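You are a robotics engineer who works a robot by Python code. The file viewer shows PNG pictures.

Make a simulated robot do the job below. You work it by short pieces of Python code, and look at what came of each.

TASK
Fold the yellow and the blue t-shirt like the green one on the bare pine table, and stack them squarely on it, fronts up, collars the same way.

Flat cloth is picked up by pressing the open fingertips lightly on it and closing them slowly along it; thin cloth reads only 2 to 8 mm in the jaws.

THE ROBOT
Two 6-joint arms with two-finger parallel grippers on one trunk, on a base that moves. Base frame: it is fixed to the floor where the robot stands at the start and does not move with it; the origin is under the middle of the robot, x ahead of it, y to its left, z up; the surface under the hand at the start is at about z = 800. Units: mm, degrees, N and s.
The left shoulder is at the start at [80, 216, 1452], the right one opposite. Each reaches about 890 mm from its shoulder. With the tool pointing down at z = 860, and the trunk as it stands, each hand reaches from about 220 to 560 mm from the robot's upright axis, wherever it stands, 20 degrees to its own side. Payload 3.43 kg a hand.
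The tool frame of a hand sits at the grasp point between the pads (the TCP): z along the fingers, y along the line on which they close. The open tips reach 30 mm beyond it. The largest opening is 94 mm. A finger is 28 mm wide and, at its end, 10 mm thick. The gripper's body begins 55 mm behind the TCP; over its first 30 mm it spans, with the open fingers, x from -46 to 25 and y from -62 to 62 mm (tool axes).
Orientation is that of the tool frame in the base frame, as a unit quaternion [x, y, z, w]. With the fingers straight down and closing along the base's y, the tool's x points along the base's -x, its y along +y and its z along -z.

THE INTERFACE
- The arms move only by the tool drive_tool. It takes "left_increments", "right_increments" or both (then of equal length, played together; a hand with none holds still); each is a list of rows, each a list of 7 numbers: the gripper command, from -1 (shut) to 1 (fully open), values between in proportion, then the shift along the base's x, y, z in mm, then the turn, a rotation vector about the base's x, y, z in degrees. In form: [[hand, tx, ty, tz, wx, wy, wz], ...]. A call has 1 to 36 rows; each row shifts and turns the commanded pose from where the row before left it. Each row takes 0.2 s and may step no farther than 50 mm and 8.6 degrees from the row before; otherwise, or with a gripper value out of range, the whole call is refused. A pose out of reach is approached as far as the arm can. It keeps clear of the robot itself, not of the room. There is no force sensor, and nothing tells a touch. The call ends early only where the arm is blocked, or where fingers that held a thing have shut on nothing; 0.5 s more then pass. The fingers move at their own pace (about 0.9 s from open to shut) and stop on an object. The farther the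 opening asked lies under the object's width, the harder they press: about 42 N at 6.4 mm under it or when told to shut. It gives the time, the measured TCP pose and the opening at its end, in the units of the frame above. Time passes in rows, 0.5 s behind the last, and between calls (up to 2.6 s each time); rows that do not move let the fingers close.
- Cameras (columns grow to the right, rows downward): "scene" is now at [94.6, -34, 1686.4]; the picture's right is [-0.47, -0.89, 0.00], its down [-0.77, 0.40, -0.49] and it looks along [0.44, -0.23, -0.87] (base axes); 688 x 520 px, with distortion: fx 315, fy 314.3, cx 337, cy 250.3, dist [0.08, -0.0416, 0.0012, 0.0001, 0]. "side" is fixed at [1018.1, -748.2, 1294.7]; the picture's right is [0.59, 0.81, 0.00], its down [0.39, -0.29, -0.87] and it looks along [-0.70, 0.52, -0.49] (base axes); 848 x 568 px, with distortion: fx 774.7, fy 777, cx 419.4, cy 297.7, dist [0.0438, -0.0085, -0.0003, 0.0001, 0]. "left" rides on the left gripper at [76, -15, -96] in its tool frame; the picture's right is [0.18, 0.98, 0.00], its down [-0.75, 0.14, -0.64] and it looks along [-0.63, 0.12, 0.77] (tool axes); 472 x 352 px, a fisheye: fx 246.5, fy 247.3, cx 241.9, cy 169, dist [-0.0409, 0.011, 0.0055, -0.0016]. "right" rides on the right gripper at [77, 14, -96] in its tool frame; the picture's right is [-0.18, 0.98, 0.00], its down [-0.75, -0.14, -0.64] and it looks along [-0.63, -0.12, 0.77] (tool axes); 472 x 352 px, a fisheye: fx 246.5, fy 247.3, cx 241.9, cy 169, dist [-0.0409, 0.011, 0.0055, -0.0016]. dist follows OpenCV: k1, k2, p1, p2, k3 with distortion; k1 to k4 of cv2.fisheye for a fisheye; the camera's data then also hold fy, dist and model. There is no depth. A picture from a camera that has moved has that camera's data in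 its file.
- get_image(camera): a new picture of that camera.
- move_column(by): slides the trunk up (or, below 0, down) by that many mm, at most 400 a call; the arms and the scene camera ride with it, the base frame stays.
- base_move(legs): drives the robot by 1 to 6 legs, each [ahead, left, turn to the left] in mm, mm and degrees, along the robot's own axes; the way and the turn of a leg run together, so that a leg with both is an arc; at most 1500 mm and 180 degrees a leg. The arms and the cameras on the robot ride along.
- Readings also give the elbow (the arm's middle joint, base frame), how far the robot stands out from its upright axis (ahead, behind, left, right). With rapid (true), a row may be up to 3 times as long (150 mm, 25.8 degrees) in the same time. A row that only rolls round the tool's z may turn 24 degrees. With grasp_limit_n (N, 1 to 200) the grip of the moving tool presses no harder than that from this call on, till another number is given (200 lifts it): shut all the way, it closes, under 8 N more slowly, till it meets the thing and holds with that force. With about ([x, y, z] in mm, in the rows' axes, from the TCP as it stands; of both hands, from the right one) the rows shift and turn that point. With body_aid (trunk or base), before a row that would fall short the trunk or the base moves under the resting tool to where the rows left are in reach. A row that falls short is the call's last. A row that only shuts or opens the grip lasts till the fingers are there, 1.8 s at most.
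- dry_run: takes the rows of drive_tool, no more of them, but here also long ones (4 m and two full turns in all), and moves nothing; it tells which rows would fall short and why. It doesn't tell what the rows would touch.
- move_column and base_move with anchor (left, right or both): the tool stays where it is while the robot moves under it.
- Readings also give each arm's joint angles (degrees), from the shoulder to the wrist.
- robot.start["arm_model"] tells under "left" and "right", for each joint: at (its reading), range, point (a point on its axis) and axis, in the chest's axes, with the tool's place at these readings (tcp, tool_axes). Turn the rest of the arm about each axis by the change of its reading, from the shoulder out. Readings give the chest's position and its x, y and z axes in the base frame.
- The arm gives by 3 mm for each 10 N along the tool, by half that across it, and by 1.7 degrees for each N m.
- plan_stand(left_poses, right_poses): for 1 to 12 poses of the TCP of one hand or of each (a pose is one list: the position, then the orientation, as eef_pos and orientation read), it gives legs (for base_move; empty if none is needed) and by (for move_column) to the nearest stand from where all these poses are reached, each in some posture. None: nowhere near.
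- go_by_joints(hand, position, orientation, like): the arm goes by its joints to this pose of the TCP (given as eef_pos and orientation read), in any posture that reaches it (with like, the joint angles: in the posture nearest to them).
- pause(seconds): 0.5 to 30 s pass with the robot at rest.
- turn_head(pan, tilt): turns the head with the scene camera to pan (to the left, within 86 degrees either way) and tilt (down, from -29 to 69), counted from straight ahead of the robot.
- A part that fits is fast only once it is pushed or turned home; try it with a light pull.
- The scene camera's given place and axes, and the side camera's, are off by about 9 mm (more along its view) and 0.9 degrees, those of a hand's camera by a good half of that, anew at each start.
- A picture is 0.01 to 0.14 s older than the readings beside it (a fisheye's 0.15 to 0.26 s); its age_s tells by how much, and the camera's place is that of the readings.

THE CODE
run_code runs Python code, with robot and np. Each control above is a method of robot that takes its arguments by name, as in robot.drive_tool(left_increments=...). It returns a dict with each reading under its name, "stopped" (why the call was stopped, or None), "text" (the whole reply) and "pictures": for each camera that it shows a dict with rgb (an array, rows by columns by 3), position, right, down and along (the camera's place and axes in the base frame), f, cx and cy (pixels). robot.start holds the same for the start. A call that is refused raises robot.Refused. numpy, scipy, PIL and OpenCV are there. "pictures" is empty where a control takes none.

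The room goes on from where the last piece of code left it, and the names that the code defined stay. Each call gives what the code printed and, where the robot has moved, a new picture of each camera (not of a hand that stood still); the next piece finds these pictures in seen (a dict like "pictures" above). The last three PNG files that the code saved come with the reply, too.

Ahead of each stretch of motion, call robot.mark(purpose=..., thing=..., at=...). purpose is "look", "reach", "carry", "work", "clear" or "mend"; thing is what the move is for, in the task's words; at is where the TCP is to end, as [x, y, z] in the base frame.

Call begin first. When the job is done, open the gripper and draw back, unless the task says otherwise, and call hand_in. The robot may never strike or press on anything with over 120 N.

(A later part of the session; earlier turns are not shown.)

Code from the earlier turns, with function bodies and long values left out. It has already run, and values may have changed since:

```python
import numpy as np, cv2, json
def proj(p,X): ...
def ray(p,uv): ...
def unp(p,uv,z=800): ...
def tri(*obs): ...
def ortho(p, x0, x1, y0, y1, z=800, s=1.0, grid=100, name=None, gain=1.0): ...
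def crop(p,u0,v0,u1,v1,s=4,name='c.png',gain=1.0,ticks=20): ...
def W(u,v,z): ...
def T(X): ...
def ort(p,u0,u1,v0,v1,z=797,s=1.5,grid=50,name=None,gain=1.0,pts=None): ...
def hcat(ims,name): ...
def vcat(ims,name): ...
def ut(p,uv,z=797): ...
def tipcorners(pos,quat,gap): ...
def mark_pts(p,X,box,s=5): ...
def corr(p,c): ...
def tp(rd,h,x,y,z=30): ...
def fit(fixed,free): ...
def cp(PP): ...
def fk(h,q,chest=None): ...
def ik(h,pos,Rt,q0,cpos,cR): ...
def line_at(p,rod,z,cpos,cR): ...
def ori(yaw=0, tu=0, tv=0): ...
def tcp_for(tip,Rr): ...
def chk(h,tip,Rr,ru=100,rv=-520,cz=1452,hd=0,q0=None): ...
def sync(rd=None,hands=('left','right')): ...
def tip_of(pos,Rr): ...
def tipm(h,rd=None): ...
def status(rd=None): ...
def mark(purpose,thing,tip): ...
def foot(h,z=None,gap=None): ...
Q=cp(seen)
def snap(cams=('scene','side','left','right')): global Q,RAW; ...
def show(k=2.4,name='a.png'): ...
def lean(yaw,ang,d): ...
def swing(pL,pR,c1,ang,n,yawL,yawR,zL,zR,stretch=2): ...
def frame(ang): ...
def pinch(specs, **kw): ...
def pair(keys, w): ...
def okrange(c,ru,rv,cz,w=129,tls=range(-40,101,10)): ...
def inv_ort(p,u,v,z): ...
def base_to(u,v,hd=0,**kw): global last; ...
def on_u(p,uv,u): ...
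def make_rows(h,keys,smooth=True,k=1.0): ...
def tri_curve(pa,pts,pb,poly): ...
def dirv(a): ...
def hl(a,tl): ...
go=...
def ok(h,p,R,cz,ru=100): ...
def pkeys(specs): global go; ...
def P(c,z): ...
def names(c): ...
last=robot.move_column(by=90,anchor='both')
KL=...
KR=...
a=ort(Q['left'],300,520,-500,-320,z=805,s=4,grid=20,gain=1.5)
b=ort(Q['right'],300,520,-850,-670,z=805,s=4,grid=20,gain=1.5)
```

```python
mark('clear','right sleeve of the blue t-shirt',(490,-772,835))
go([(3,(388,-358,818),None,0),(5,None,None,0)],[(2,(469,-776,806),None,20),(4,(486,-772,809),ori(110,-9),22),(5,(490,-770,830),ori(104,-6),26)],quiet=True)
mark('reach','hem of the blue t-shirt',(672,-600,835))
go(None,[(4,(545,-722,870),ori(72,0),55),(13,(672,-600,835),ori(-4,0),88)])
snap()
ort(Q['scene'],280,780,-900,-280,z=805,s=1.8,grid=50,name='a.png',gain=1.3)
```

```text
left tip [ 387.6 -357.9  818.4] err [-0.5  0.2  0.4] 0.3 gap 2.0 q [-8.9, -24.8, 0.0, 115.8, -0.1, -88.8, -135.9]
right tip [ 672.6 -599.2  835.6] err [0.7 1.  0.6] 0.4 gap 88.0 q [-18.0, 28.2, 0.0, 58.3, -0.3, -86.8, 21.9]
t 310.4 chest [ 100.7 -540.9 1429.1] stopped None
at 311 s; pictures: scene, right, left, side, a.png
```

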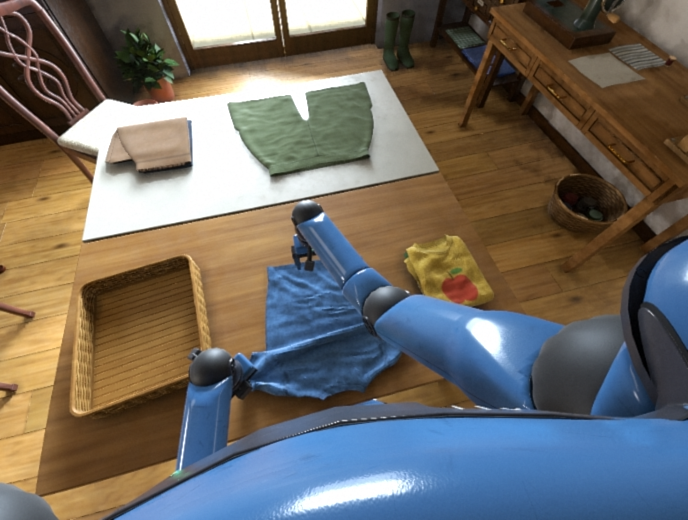

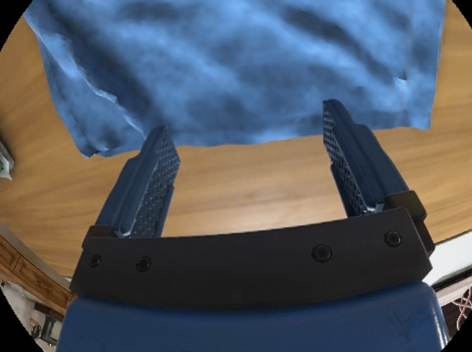

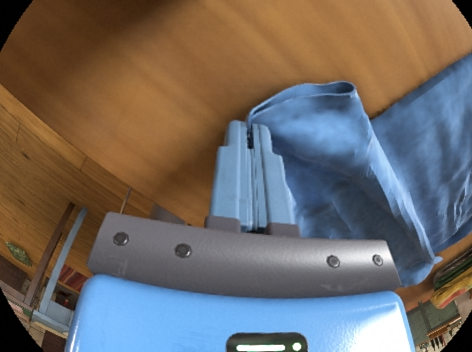

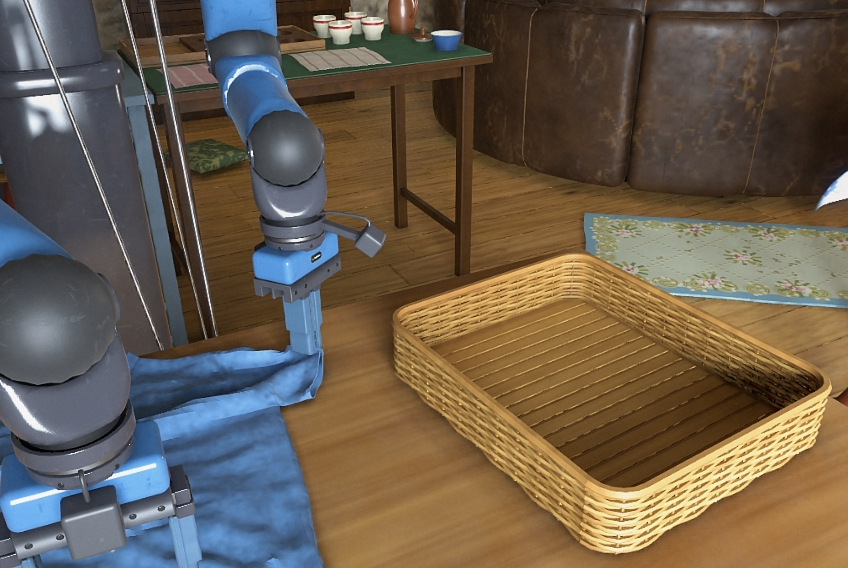

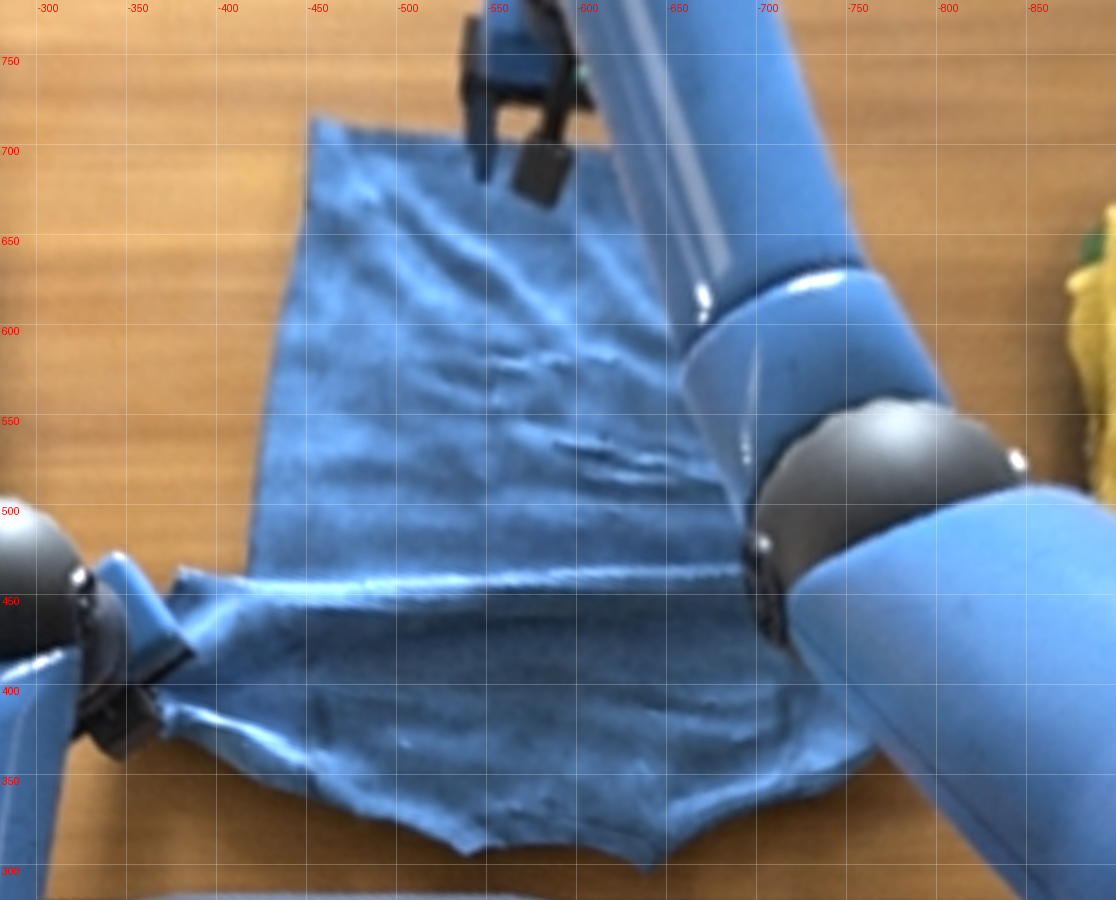

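```python
mark('work','smooth the blue t-shirt',(720,-598,800))
go([(5,None,None,0),(10,(394,-356,818),None,0)],[(2,(672,-606,808),ori(-5,0),88),(4,(672,-606,800),None,88),(10,(720,-598,800),ori(0,0),88)],smooth=False)
snap()
ort(Q['scene'],280,780,-900,-280,z=805,s=1.8,grid=50,name='a.png',gain=1.3)
```

```text
Traceback (most recent call last):
  File "code119", line 2, in <module>
    go([(5,None,None,0),(10,(394,-356,818),None,0)],[(2,(672,-606,808),ori(-5,0),88),(4,(672,-606,800),None,88),(10,(720,-598,800),ori(0,0),88)],smooth=False)
    ~~^^^^^^^^^^^^^^^^^^^^^^^^^^^^^^^^^^^^^^^^^^^^^^^^^^^^^^^^^^^^^^^^^^^^^^^^^^^^^^^^^^^^^^^^^^^^^^^^^^^^^^^^^^^^^^^^^^^^^^^^^^^^^^^^^^^^^^^^^^^^^^^^^^^^^^^^
  File "code72", line 35, in go
    if 'would fall short' in txt: raise RuntimeError(txt)
                                  ^^^^^^^^^^^^^^^^^^^^^^^
RuntimeError: right hand would fall short: row 10 (row 10: the arm is stretched; short by 5.0 mm and 0.0 degrees; the last pose is in reach with the trunk moved by -150.0 mm; with body_aid the robot looks for a place from which the rows are in reach)
at 311 s; pictures: scene, side
```

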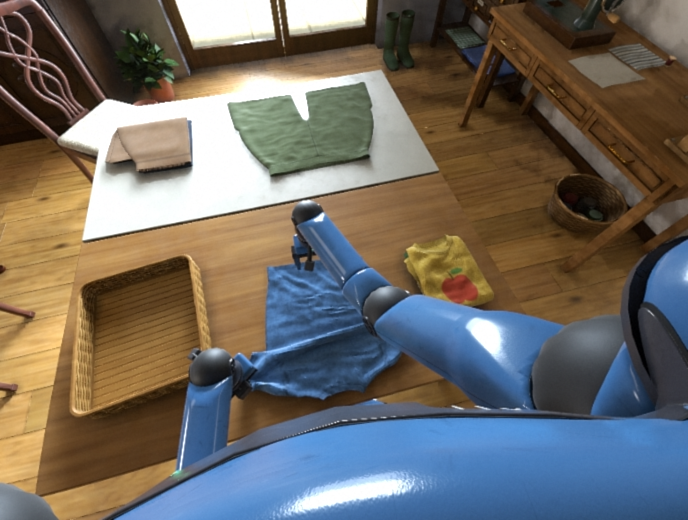

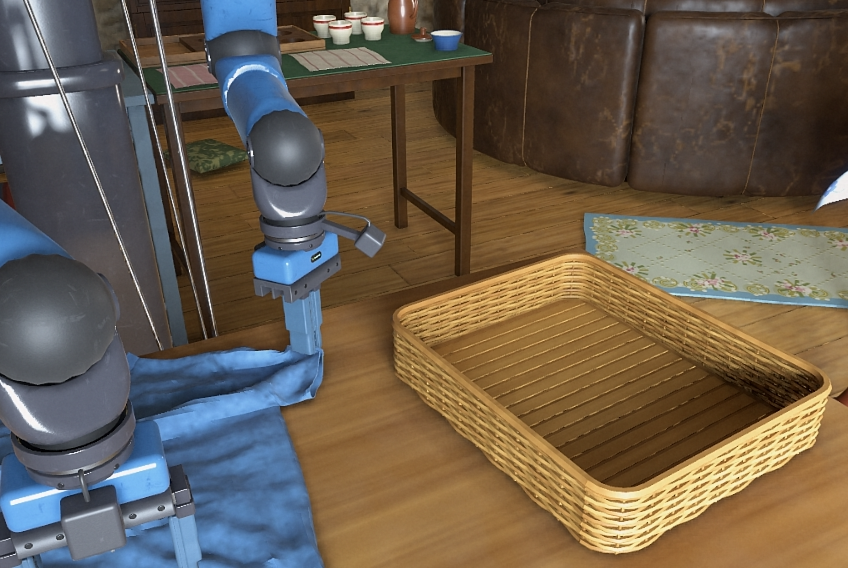

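```python
go([(5,None,None,0),(10,(394,-356,818),None,0)],[(2,(672,-606,809),ori(-5,7),88),(4,(672,-606,801.3),None,88),(10,(720,-598,801.3),ori(0,7),88)],smooth=False)
snap()
ort(Q['scene'],280,780,-900,-280,z=805,s=1.8,grid=50,name='a.png',gain=1.3)
```

```text
left tip [ 392.9 -356.4  818.2] err [-1.3 -0.2  0.2] 0.5 gap 2.0 q [-8.1, -23.9, 0.0, 115.2, -0.1, -88.9, -136.7]
right tip [ 719.4 -597.1  803.7] err [-0.3  0.9  2.4] 0.6 gap 88.0 q [-17.4, 35.6, 0.0, 39.1, -2.0, -68.5, 17.7]
t 314.3 chest [  99.4 -540.9 1429.1] stopped None
at 314 s; pictures: scene, right, left, side, a.png
```

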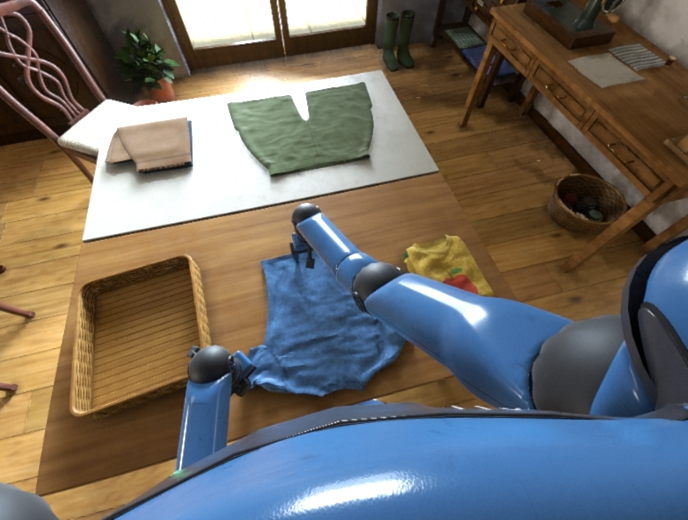

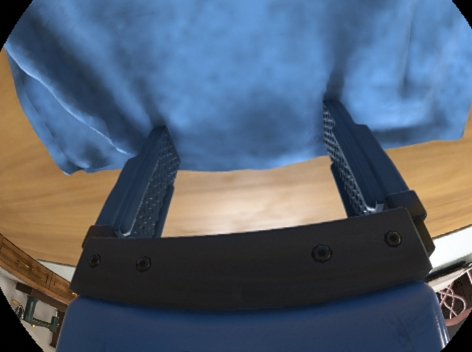

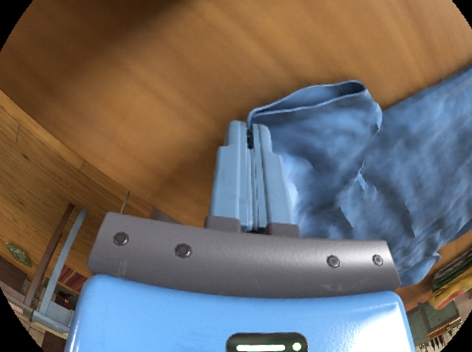

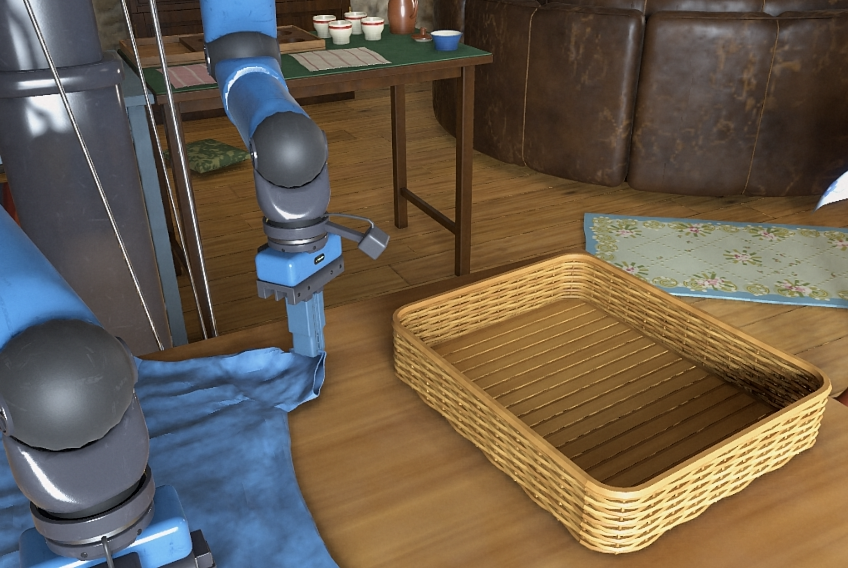

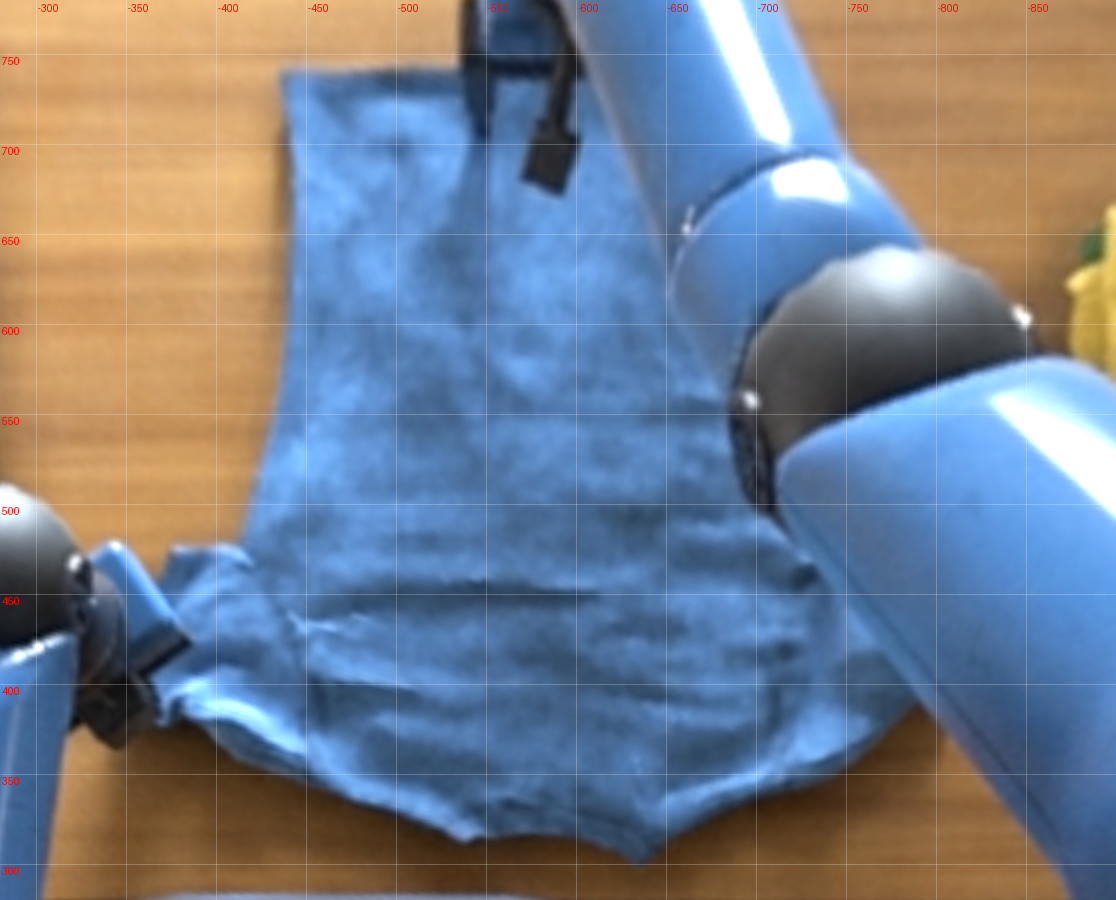

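```python
mark('reach','right sleeve of the blue t-shirt',(438,-803,850))
go(None,[(2,(716,-600,825),ori(0,7),88),(6,(590,-705,870),ori(12,4),60),(11,(438,-803,850),ori(25,0),32)])
snap()
ort(Q['scene'],280,780,-900,-280,z=805,s=1.8,grid=50,name='a.png',gain=1.3)
ort(Q['right'],340,520,-870,-690,z=806,s=5,grid=20,gain=1.5,name='b.png',pts=foot('right'))
```

```text
left tip [ 393.1 -356.3  818.7] err [-1.  -0.2  0.7] 0.3 gap 2.0 q [-8.1, -23.9, 0.0, 115.3, -0.1, -89.1, -136.6]
right tip [ 438.2 -802.6  850.6] err [0.1 0.5 0.6] 0.3 gap 32.0 q [9.7, -14.9, 0.0, 114.4, -0.1, -99.4, -35.0]
t 317.2 chest [ 100.  -541.2 1429.1] stopped None
at 317 s; pictures: scene, right, side, a.png, b.png
```

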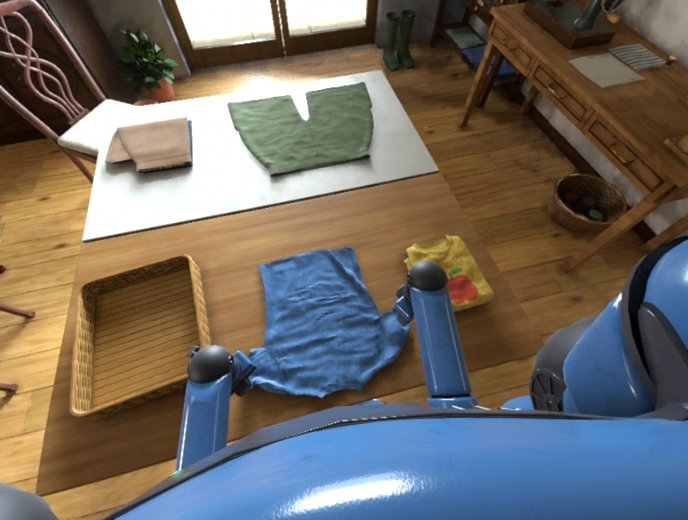

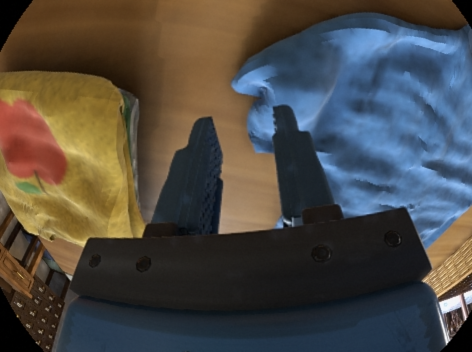

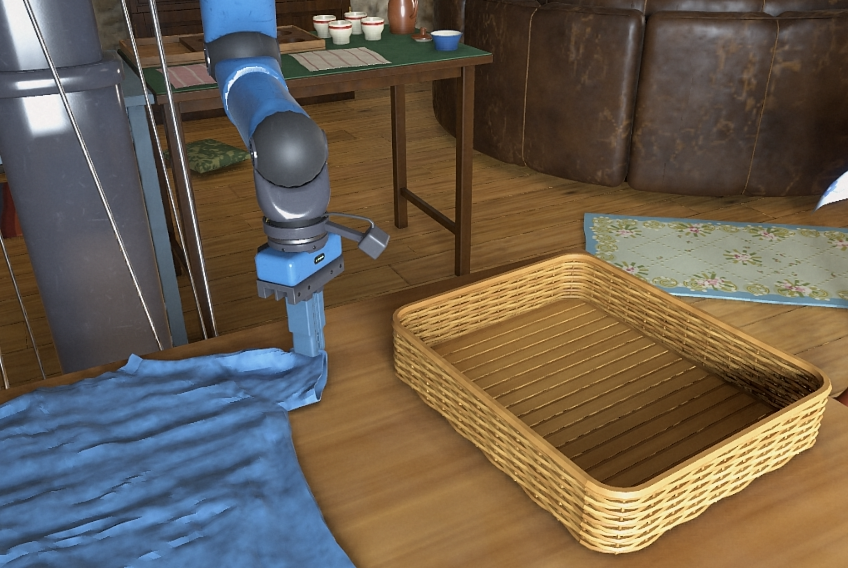

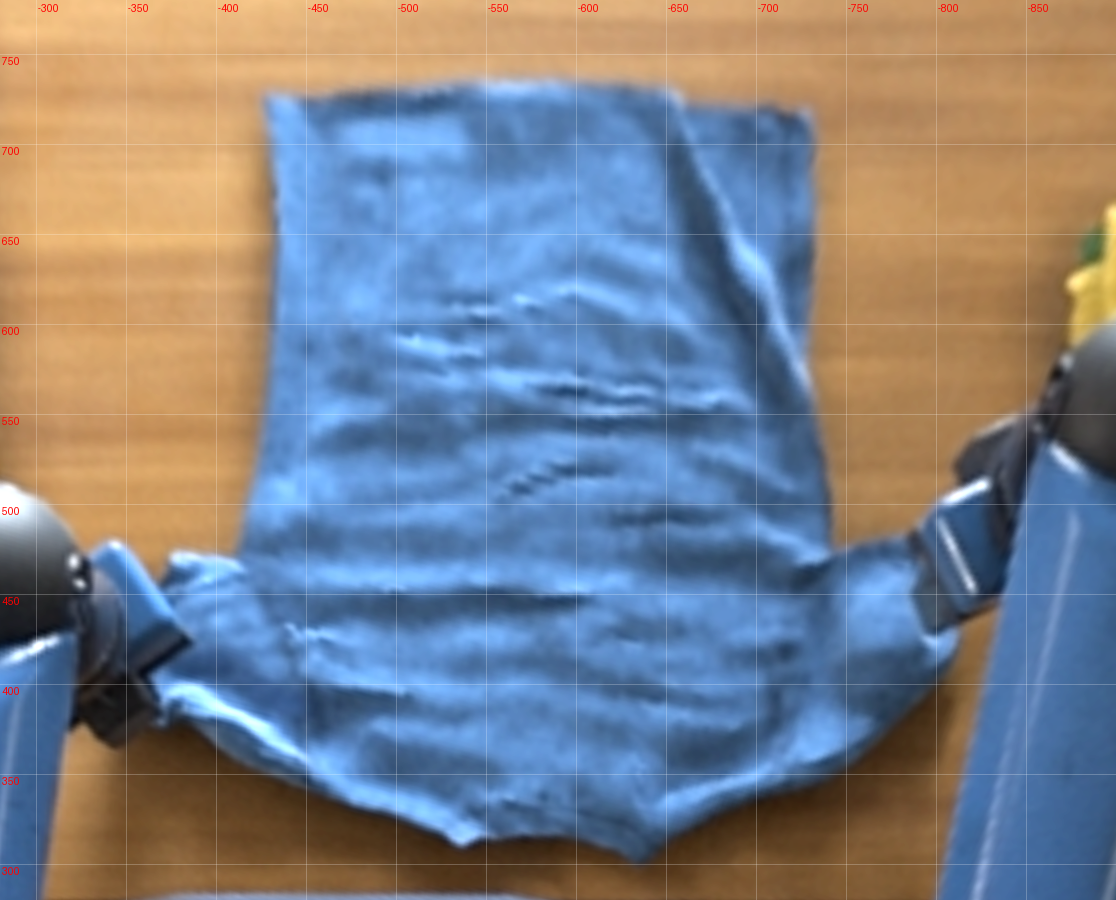

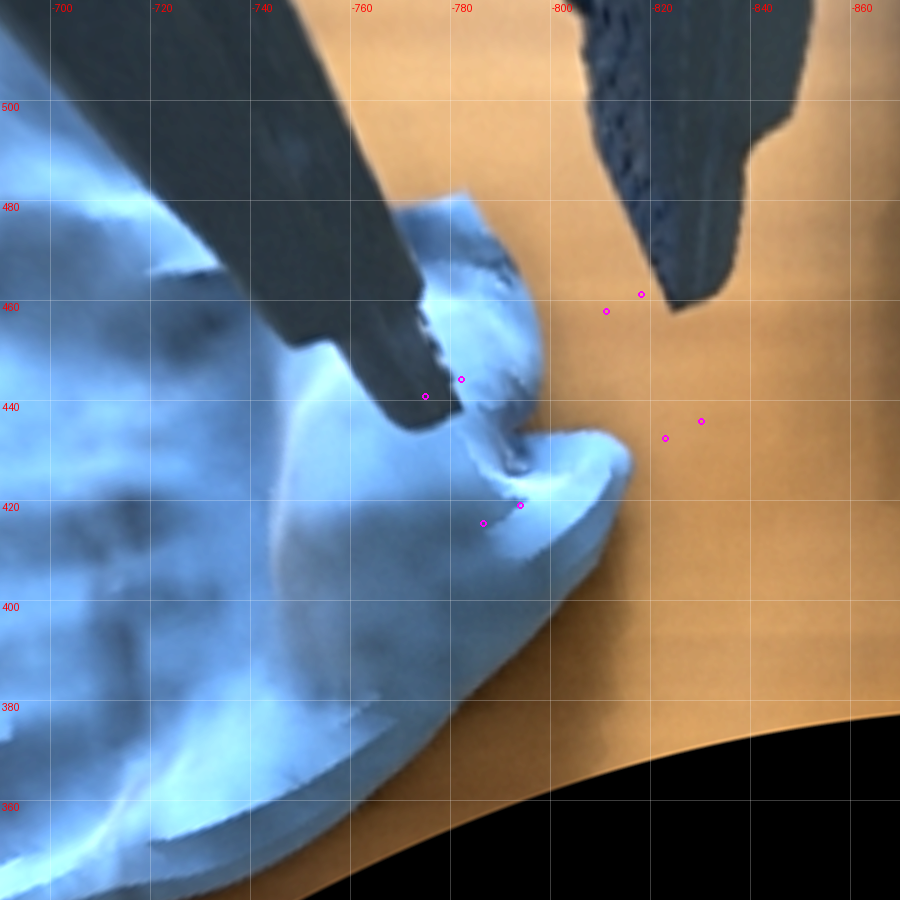

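```python
mark('reach','right sleeve of the blue t-shirt',(414,-808,801))
d=(-np.sin(np.radians(10)),np.cos(np.radians(10)))
_,KR=pkeys({'right':((414,-809),d,10,30,804.5,7)})
KR=[(2,(414,-809,830),lean(14,5,d),30)]+[(k[0]+2,)+tuple(k[1:]) for k in KR]
go(None,KR,smooth=False,quiet=True); status()
mark('work','spread the right sleeve of the blue t-shirt',(382,-812,820))
go(None,[(2,(402,-802,822),lean(4,10,(0,1)),0),(5,(382,-812,822),lean(-12,18,(0,1)),0)])
snap()
ort(Q['scene'],280,780,-900,-280,z=805,s=1.8,grid=50,name='a.png',gain=1.3)
```

```text
left tip [ 393.2 -356.3  818.7] err [-0.9 -0.2  0.7] 0.3 gap 2.0 q [-8.1, -23.9, 0.0, 115.3, -0.1, -89.1, -136.6]
right tip [ 412.  -795.6  803.1] err [0.3 0.9 0.4] 0.4 gap 3.2 q [15.2, -17.2, 0.0, 107.5, 6.0, -93.1, -25.2]
t 320.6 chest [ 100.  -541.1 1429.1] stopped None
Traceback (most recent call last):
  File "code122", line 7, in <module>
    go(None,[(2,(402,-802,822),lean(4,10,(0,1)),0),(5,(382,-812,822),lean(-12,18,(0,1)),0)])
    ~~^^^^^^^^^^^^^^^^^^^^^^^^^^^^^^^^^^^^^^^^^^^^^^^^^^^^^^^^^^^^^^^^^^^^^^^^^^^^^^^^^^^^^^
  File "code72", line 35, in go
    if 'would fall short' in txt: raise RuntimeError(txt)
                                  ^^^^^^^^^^^^^^^^^^^^^^^
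RuntimeError: right hand would fall short: row 5 (row 5: the arm would meet the robot's body; short by 5.0 mm and 4.0 degrees; the last pose is in reach with the trunk moved by 50.0 mm; with body_aid the robot looks for a place from which the rows are in reach)
at 321 s; pictures: scene, right, side
```

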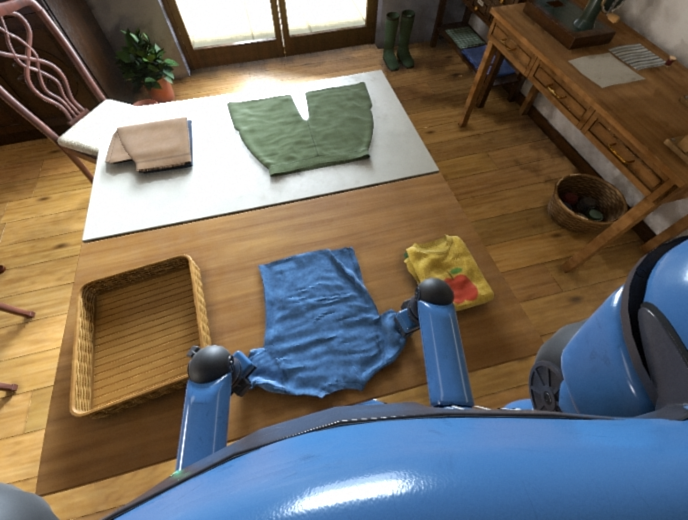

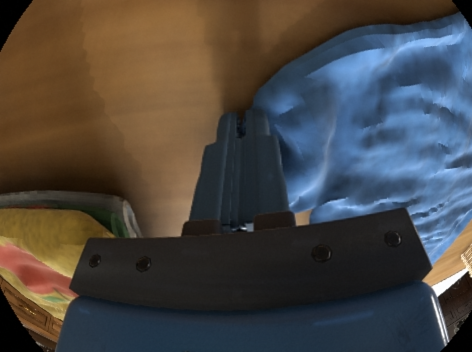

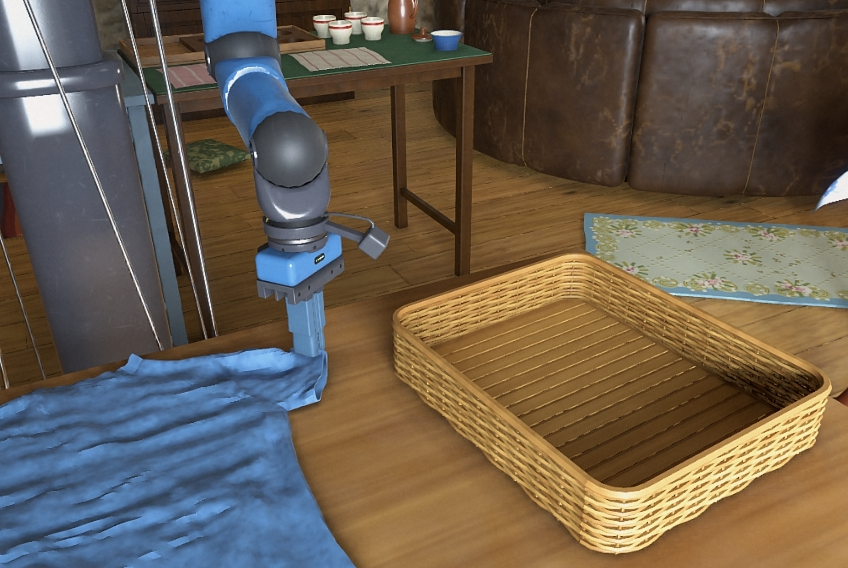

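```python
def tryit(KL,KR,n=''):
    print(n,end=' ')
    try: go(KL,KR,dry=True)
    except Exception as e: print('ERR',str(e)[:230])
def spreadR(l,u=384): return [(2,(402,-802,822),lean(4,8,(0,1)),0),(5,(u,-812,822),lean(-10,l,(0,1)),0)]
def foldL(l,u=393,yaw=-195,tu=0):
    return [(3,(u,-385,880),ori(-156,0,0),0),(6,(u,-455,925),ori(-168,tu*.4,l*.2),0),(9,(u,-540,920),ori(-180,tu*.7,l*.5),0),(12,(u,-600,872),ori(-190,tu,l*.8),0),(15,(u,-626,813),ori(yaw,tu,l),0),(17,None,None,20),(20,(u,-652,815),ori(yaw,tu,l*.8),20)]
print(np.round(ori(0,0,20).as_matrix()[:,2],2))
for l in (12,8):
    tryit(None,spreadR(l),f'spread {l}')
for l in (28,18,10):
    tryit(foldL(l),spreadR(12)+[(20,None,None,0)],f'foldL {l}')
print(last["left joints allow a turn about the tool's z of"],last["right joints allow a turn about the tool's z of"],last['trunk travel left (down, up)'])
```

```text
[ 0.05  0.34 -0.94]
spread 12 rows 5 max step 12.0 4.9 every row is in reach
spread 8 rows 5 max step 12.0 4.7 every row is in reach
foldL 28 rows 20 max step 31.5 4.9 left hand would fall short: row 7, 8, 9 (row 7: joint 5 at its end (1 is at the shoulder); short by 30.0 mm and 5.0 degrees; no clear posture reaches the last pose from here; it does with the base -71.0 mm ahead and -71.0 to the left; it does with the tool turned by [-6.0, 13.0, 5.0] degrees about the base axes; with body_aid the robot looks for a place from which the rows are in reach)
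foldL 18 rows 20 max step 31.2 4.9 left hand would fall short: row 7, 8, 9, 20 (row 7: joint 5 at its end (1 is at the shoulder); short by 10.0 mm and 2.0 degrees; no clear posture reaches the last pose from here; it does with the base -100.0 mm ahead and 0.0 to the left; it does with the tool turned by [-14.0, 6.0, 1.0] degrees about the base axes; with body_aid the robot looks for a place from which the rows are in reach)
foldL 10 rows 20 max step 31.0 4.9 left hand would fall short: row 9, 19, 20 (row 9: joint 5 at its end (1 is at the shoulder); short by 18.0 mm and 3.0 degrees; no clear posture reaches the last pose from here; it does with the base -100.0 mm ahead and 0.0 to the left; it does with the tool turned by [-14.0, 6.0, 1.0] degrees about the base axes; with body_aid the robot looks for a place from which the rows are in reach)
Traceback (most recent call last):
  File "code123", line 13, in <module>
    print(last["left joints allow a turn about the tool's z of"],last["right joints allow a turn about the tool's z of"],last['trunk travel left (down, up)'])
          ~~~~^^^^^^^^^^^^^^^^^^^^^^^^^^^^^^^^^^^^^^^^^^^^^^^^^^
KeyError: "left joints allow a turn about the tool's z of"
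at 321 s; pictures: scene, side
```

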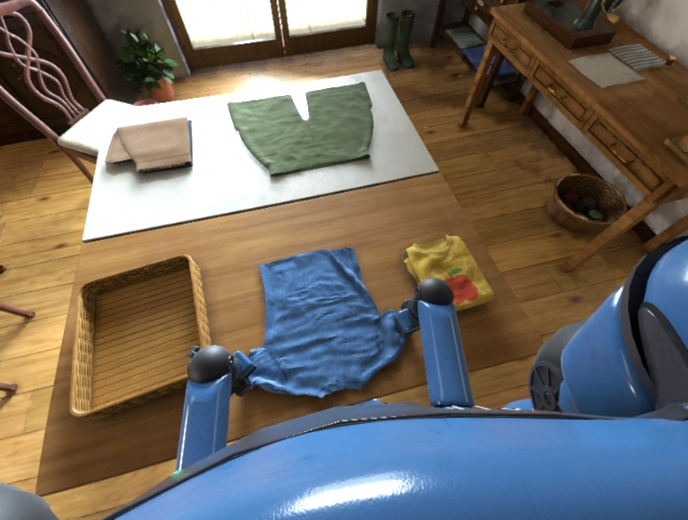

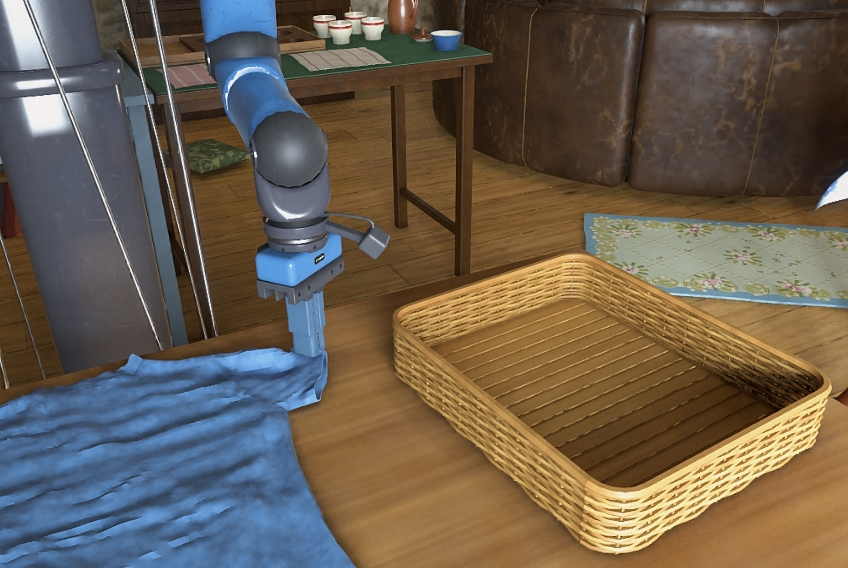

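```python
def shift(K,du,dv,dz,first):
    out=[(4,tuple(np.array(first[0])+(du,dv,dz)),first[1],0)]
    for k in K: out.append((k[0]+4,None if k[1] is None else tuple(np.array(k[1],float)+(du,dv,dz)),k[2],k[3]))
    return out
def foldL(l,u=393,yaw=-195,tu=0,tm=8):
    return [(3,(u,-385,878),ori(-156,tm*.6,0),0),(6,(u,-455,920),ori(-168,tm,0),0),(9,(u,-540,915),ori(-180,tm,l*.25),0),(12,(u,-600,870),ori(-190,(tm+tu)/2,l*.65),0),(15,(u,-626,813),ori(yaw,tu,l),0),(17,None,None,20),(20,(u,-650,815),ori(yaw,tu,l*.8),20)]
for du,dv,dz in ((50,0,0),(80,0,0),(60,0,-50),(100,0,0)):
    for l in (25,15):
        KL=shift(foldL(l),du,dv,dz,((393,-356,818),ori(-145,2)))
        KR=shift([(20,None,None,0)],du,dv,dz,((384,-812,822),lean(-10,15,(0,1))))
        tryit(KL,KR,f'{du,dv,dz} l{l}')
```

```text
(50, 0, 0) l25 rows 24 max step 31.2 5.4 every row is in reach
(50, 0, 0) l15 rows 24 max step 30.7 5.4 every row is in reach
(80, 0, 0) l25 rows 24 max step 31.2 5.4 every row is in reach
(80, 0, 0) l15 rows 24 max step 30.7 5.4 every row is in reach
(60, 0, -50) l25 rows 24 max step 31.2 5.4 every row is in reach
(60, 0, -50) l15 rows 24 max step 30.7 5.4 every row is in reach
(100, 0, 0) l25 rows 24 max step 33.3 5.4 every row is in reach
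(100, 0, 0) l15 rows 24 max step 33.3 5.4 every row is in reach
at 321 s; pictures: scene, side
```

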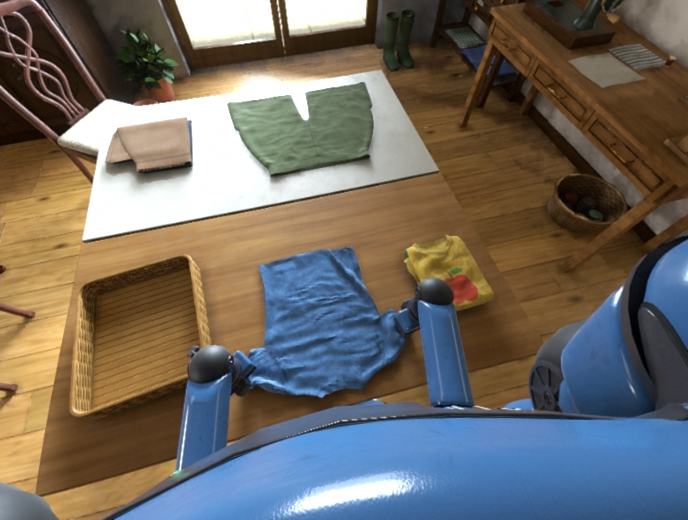

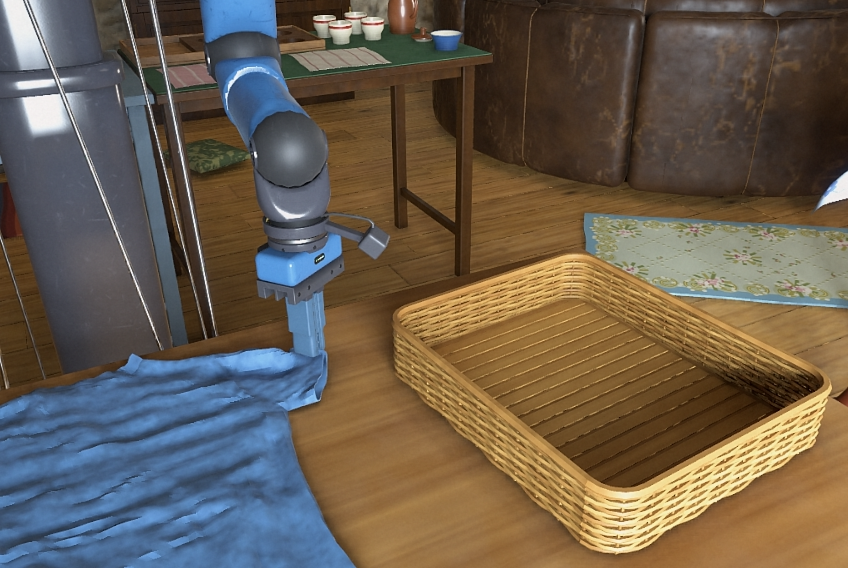

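```python
go(None,spreadR(12))
mark('work','fold the left sleeve of the blue t-shirt in',(393,-626,813))
base_to(48,-580,anchor='both')
status()
snap()
ort(Q['scene'],280,780,-900,-280,z=805,s=1.8,grid=50,name='a.png',gain=1.3)
```

```text
left tip [ 393.  -356.2  818.7] err [-1.1 -0.1  0.7] 0.3 gap 2.0 q [-8.1, -23.9, 0.0, 115.3, -0.1, -89.1, -136.6]
right tip [ 384.4 -811.3  822.7] err [0.3 0.7 0.7] 0.3 gap 3.2 q [26.7, -20.1, 0.0, 112.5, 10.9, -97.7, -16.0]
t 322.0 chest [  99.8 -541.1 1429.1] stopped None
left tip [ 394.2 -354.9  818.6] err [0. 0. 0.] 0.0 gap 2.0 q [2.1, -15.8, 0.0, 109.5, 0.3, -91.4, -146.8]
right tip [ 385.4 -809.7  822.5] err [0. 0. 0.] 0.0 gap 3.2 q [14.0, -14.5, 0.0, 108.2, 11.7, -96.4, -3.4]
t 324.2 chest [  48.9 -578.1 1429.1] stopped None
left tip [ 394.2 -354.9  818.6] err [0. 0. 0.] 0.0 gap 2.0 q [2.1, -15.8, 0.0, 109.5, 0.3, -91.4, -146.8]
right tip [ 385.4 -809.7  822.5] err [0. 0. 0.] 0.0 gap 3.2 q [14.0, -14.5, 0.0, 108.2, 11.7, -96.4, -3.4]
t 324.2 chest [  48.9 -578.1 1429.1] stopped None
at 324 s; pictures: scene, right, side, a.png
```

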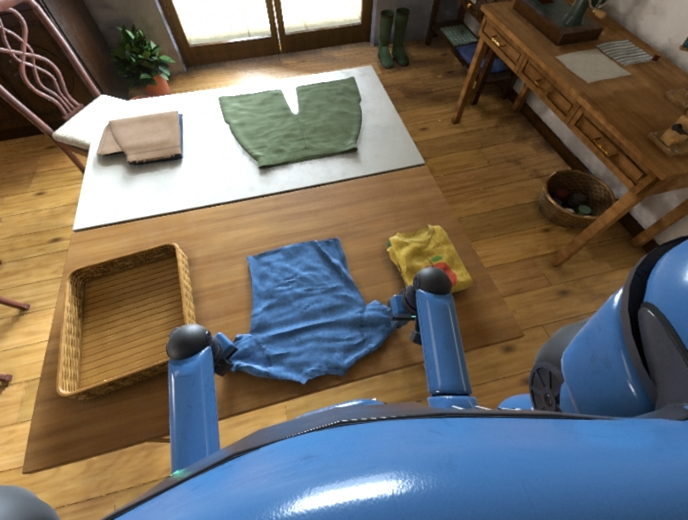

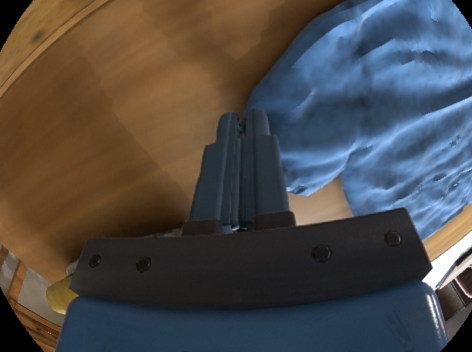

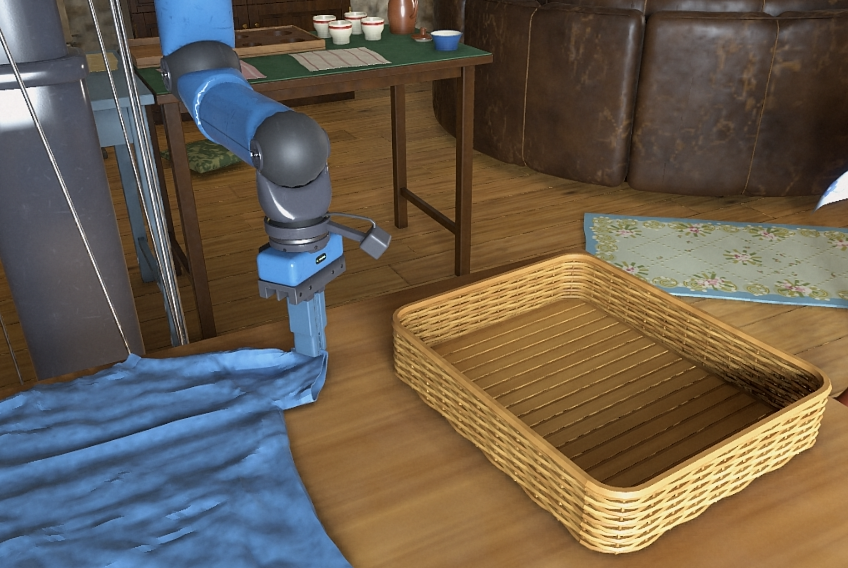

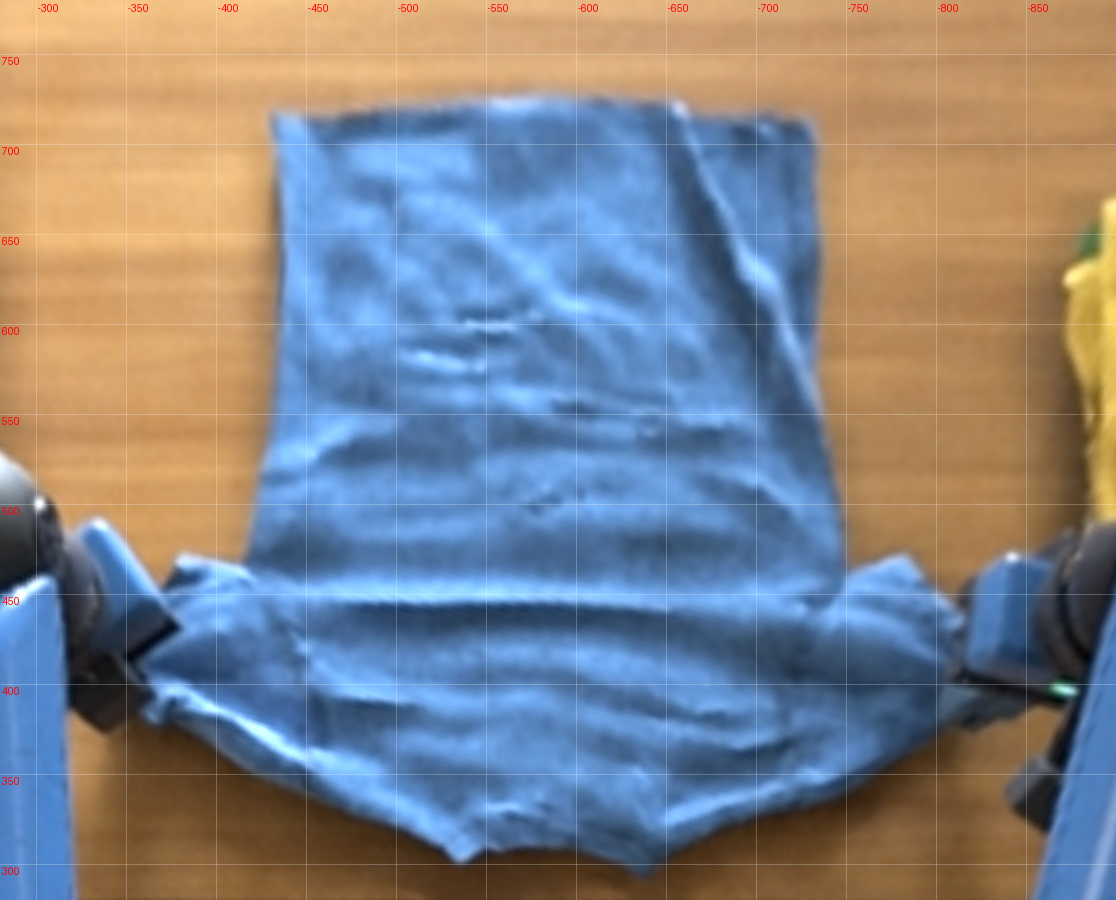

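```python
K=foldL(25,u=396)
KR=[(4,(385,-804,815),lean(-10,16,(0,1)),0),(15,None,None,0)]
go(K[:5],KR)
snap()
ort(Q['scene'],280,780,-900,-280,z=805,s=1.8,grid=50,name='a.png',gain=1.3)
```

```text
left tip [ 395.4 -626.7  813.7] err [-0.7 -0.7  0.7] 0.2 gap 2.0 q [-53.6, 16.1, 0.0, 68.9, -15.1, -104.9, -142.8]
right tip [ 384.4 -804.7  815.6] err [-0.7 -0.7  0.6] 0.3 gap 3.2 q [16.3, -14.1, 0.0, 105.8, 15.6, -95.9, -5.3]
t 327.7 chest [  48.2 -579.  1429.1] stopped None
at 328 s; pictures: scene, right, left, side, a.png
```

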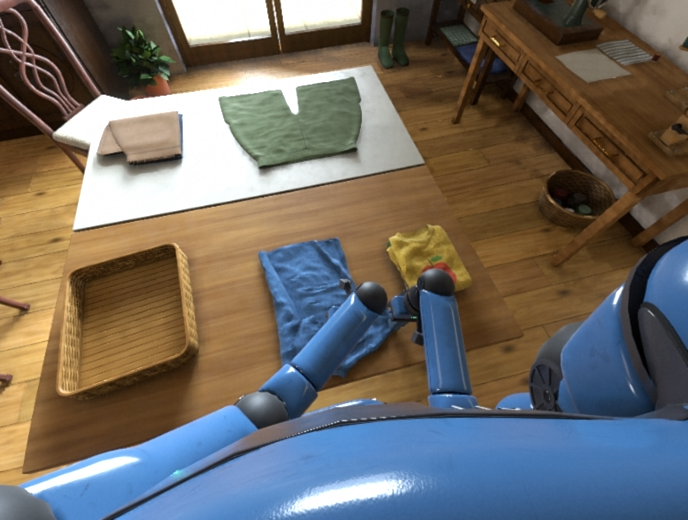

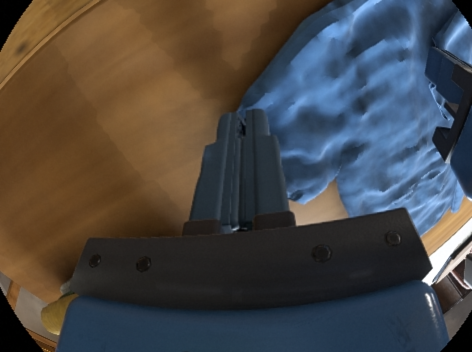

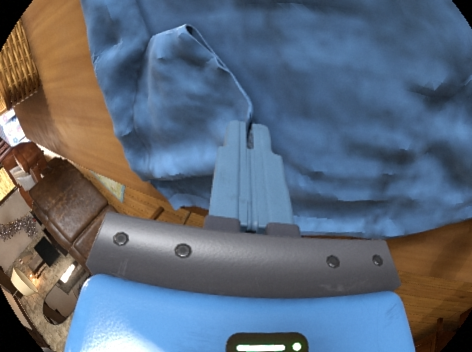

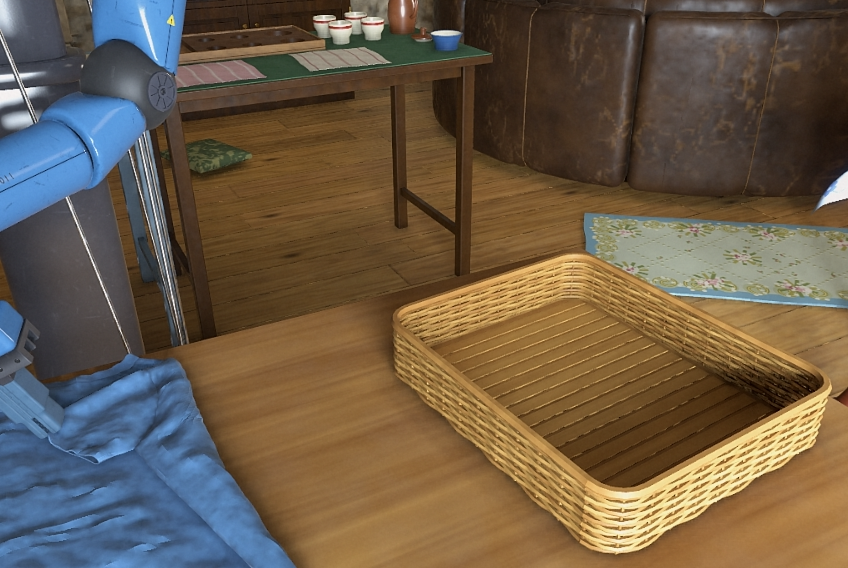

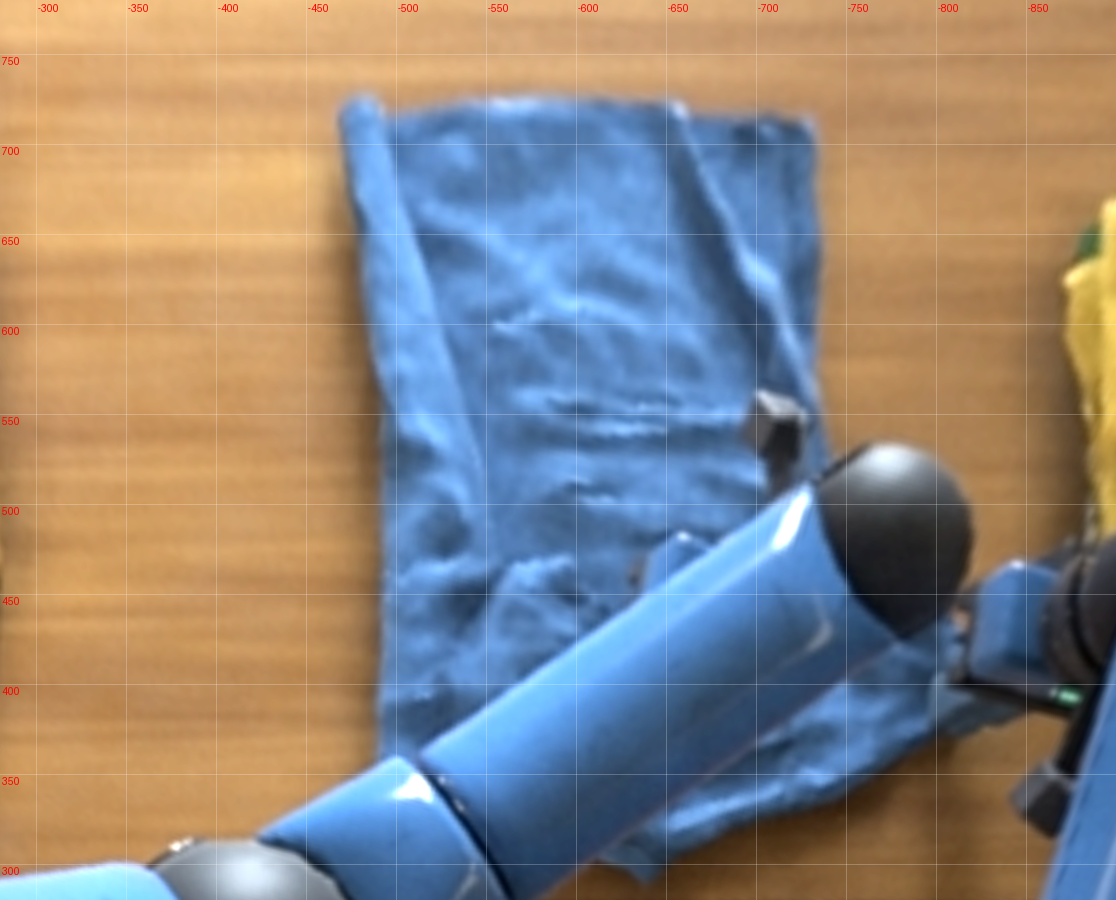

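```python
mark('clear','left sleeve of the blue t-shirt',(400,-655,850))
go([(2,(396,-633,811),None,0),(4,None,None,20),(7,(396,-657,813),ori(-195,0,21),20),(9,(402,-655,855),ori(-193,2,14),24)],None,quiet=True)
mark('work','fold the right sleeve of the blue t-shirt in',(388,-534,816))
KL=[(3,(460,-590,895),ori(-188,5,6),28),(9,(640,-470,885),ori(-180,10,0),30),(18,None,None,30)]
u=388
KR=[(3,None,None,0),(6,(u,-782,876),ori(-6,5,8),0),(9,(u,-712,918),ori(-2,8,0),0),(12,(u,-625,914),ori(3,8,-6),0),(15,(u,-562,870),ori(8,4,-16),0),(18,(u,-534,816),ori(10,0,-25),0)]
go(KL,KR)
snap()
ort(Q['scene'],280,780,-900,-280,z=805,s=1.8,grid=50,name='a.png',gain=1.3)
```

```text
Traceback (most recent call last):
  File "code127", line 7, in <module>
    go(KL,KR)
    ~~^^^^^^^
  File "code72", line 35, in go
    if 'would fall short' in txt: raise RuntimeError(txt)
                                  ^^^^^^^^^^^^^^^^^^^^^^^
RuntimeError: right hand would fall short: row 15, 16, 17, 18 (row 15: the arm would meet the other arm; short by 4.0 mm and 1.0 degrees; no clear posture reaches the last pose from here; it does with the base -200.0 mm ahead and 0.0 to the left and the trunk moved by -150.0; with body_aid the robot looks for a place from which the rows are in reach)
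at 336 s; pictures: scene, left, side
```

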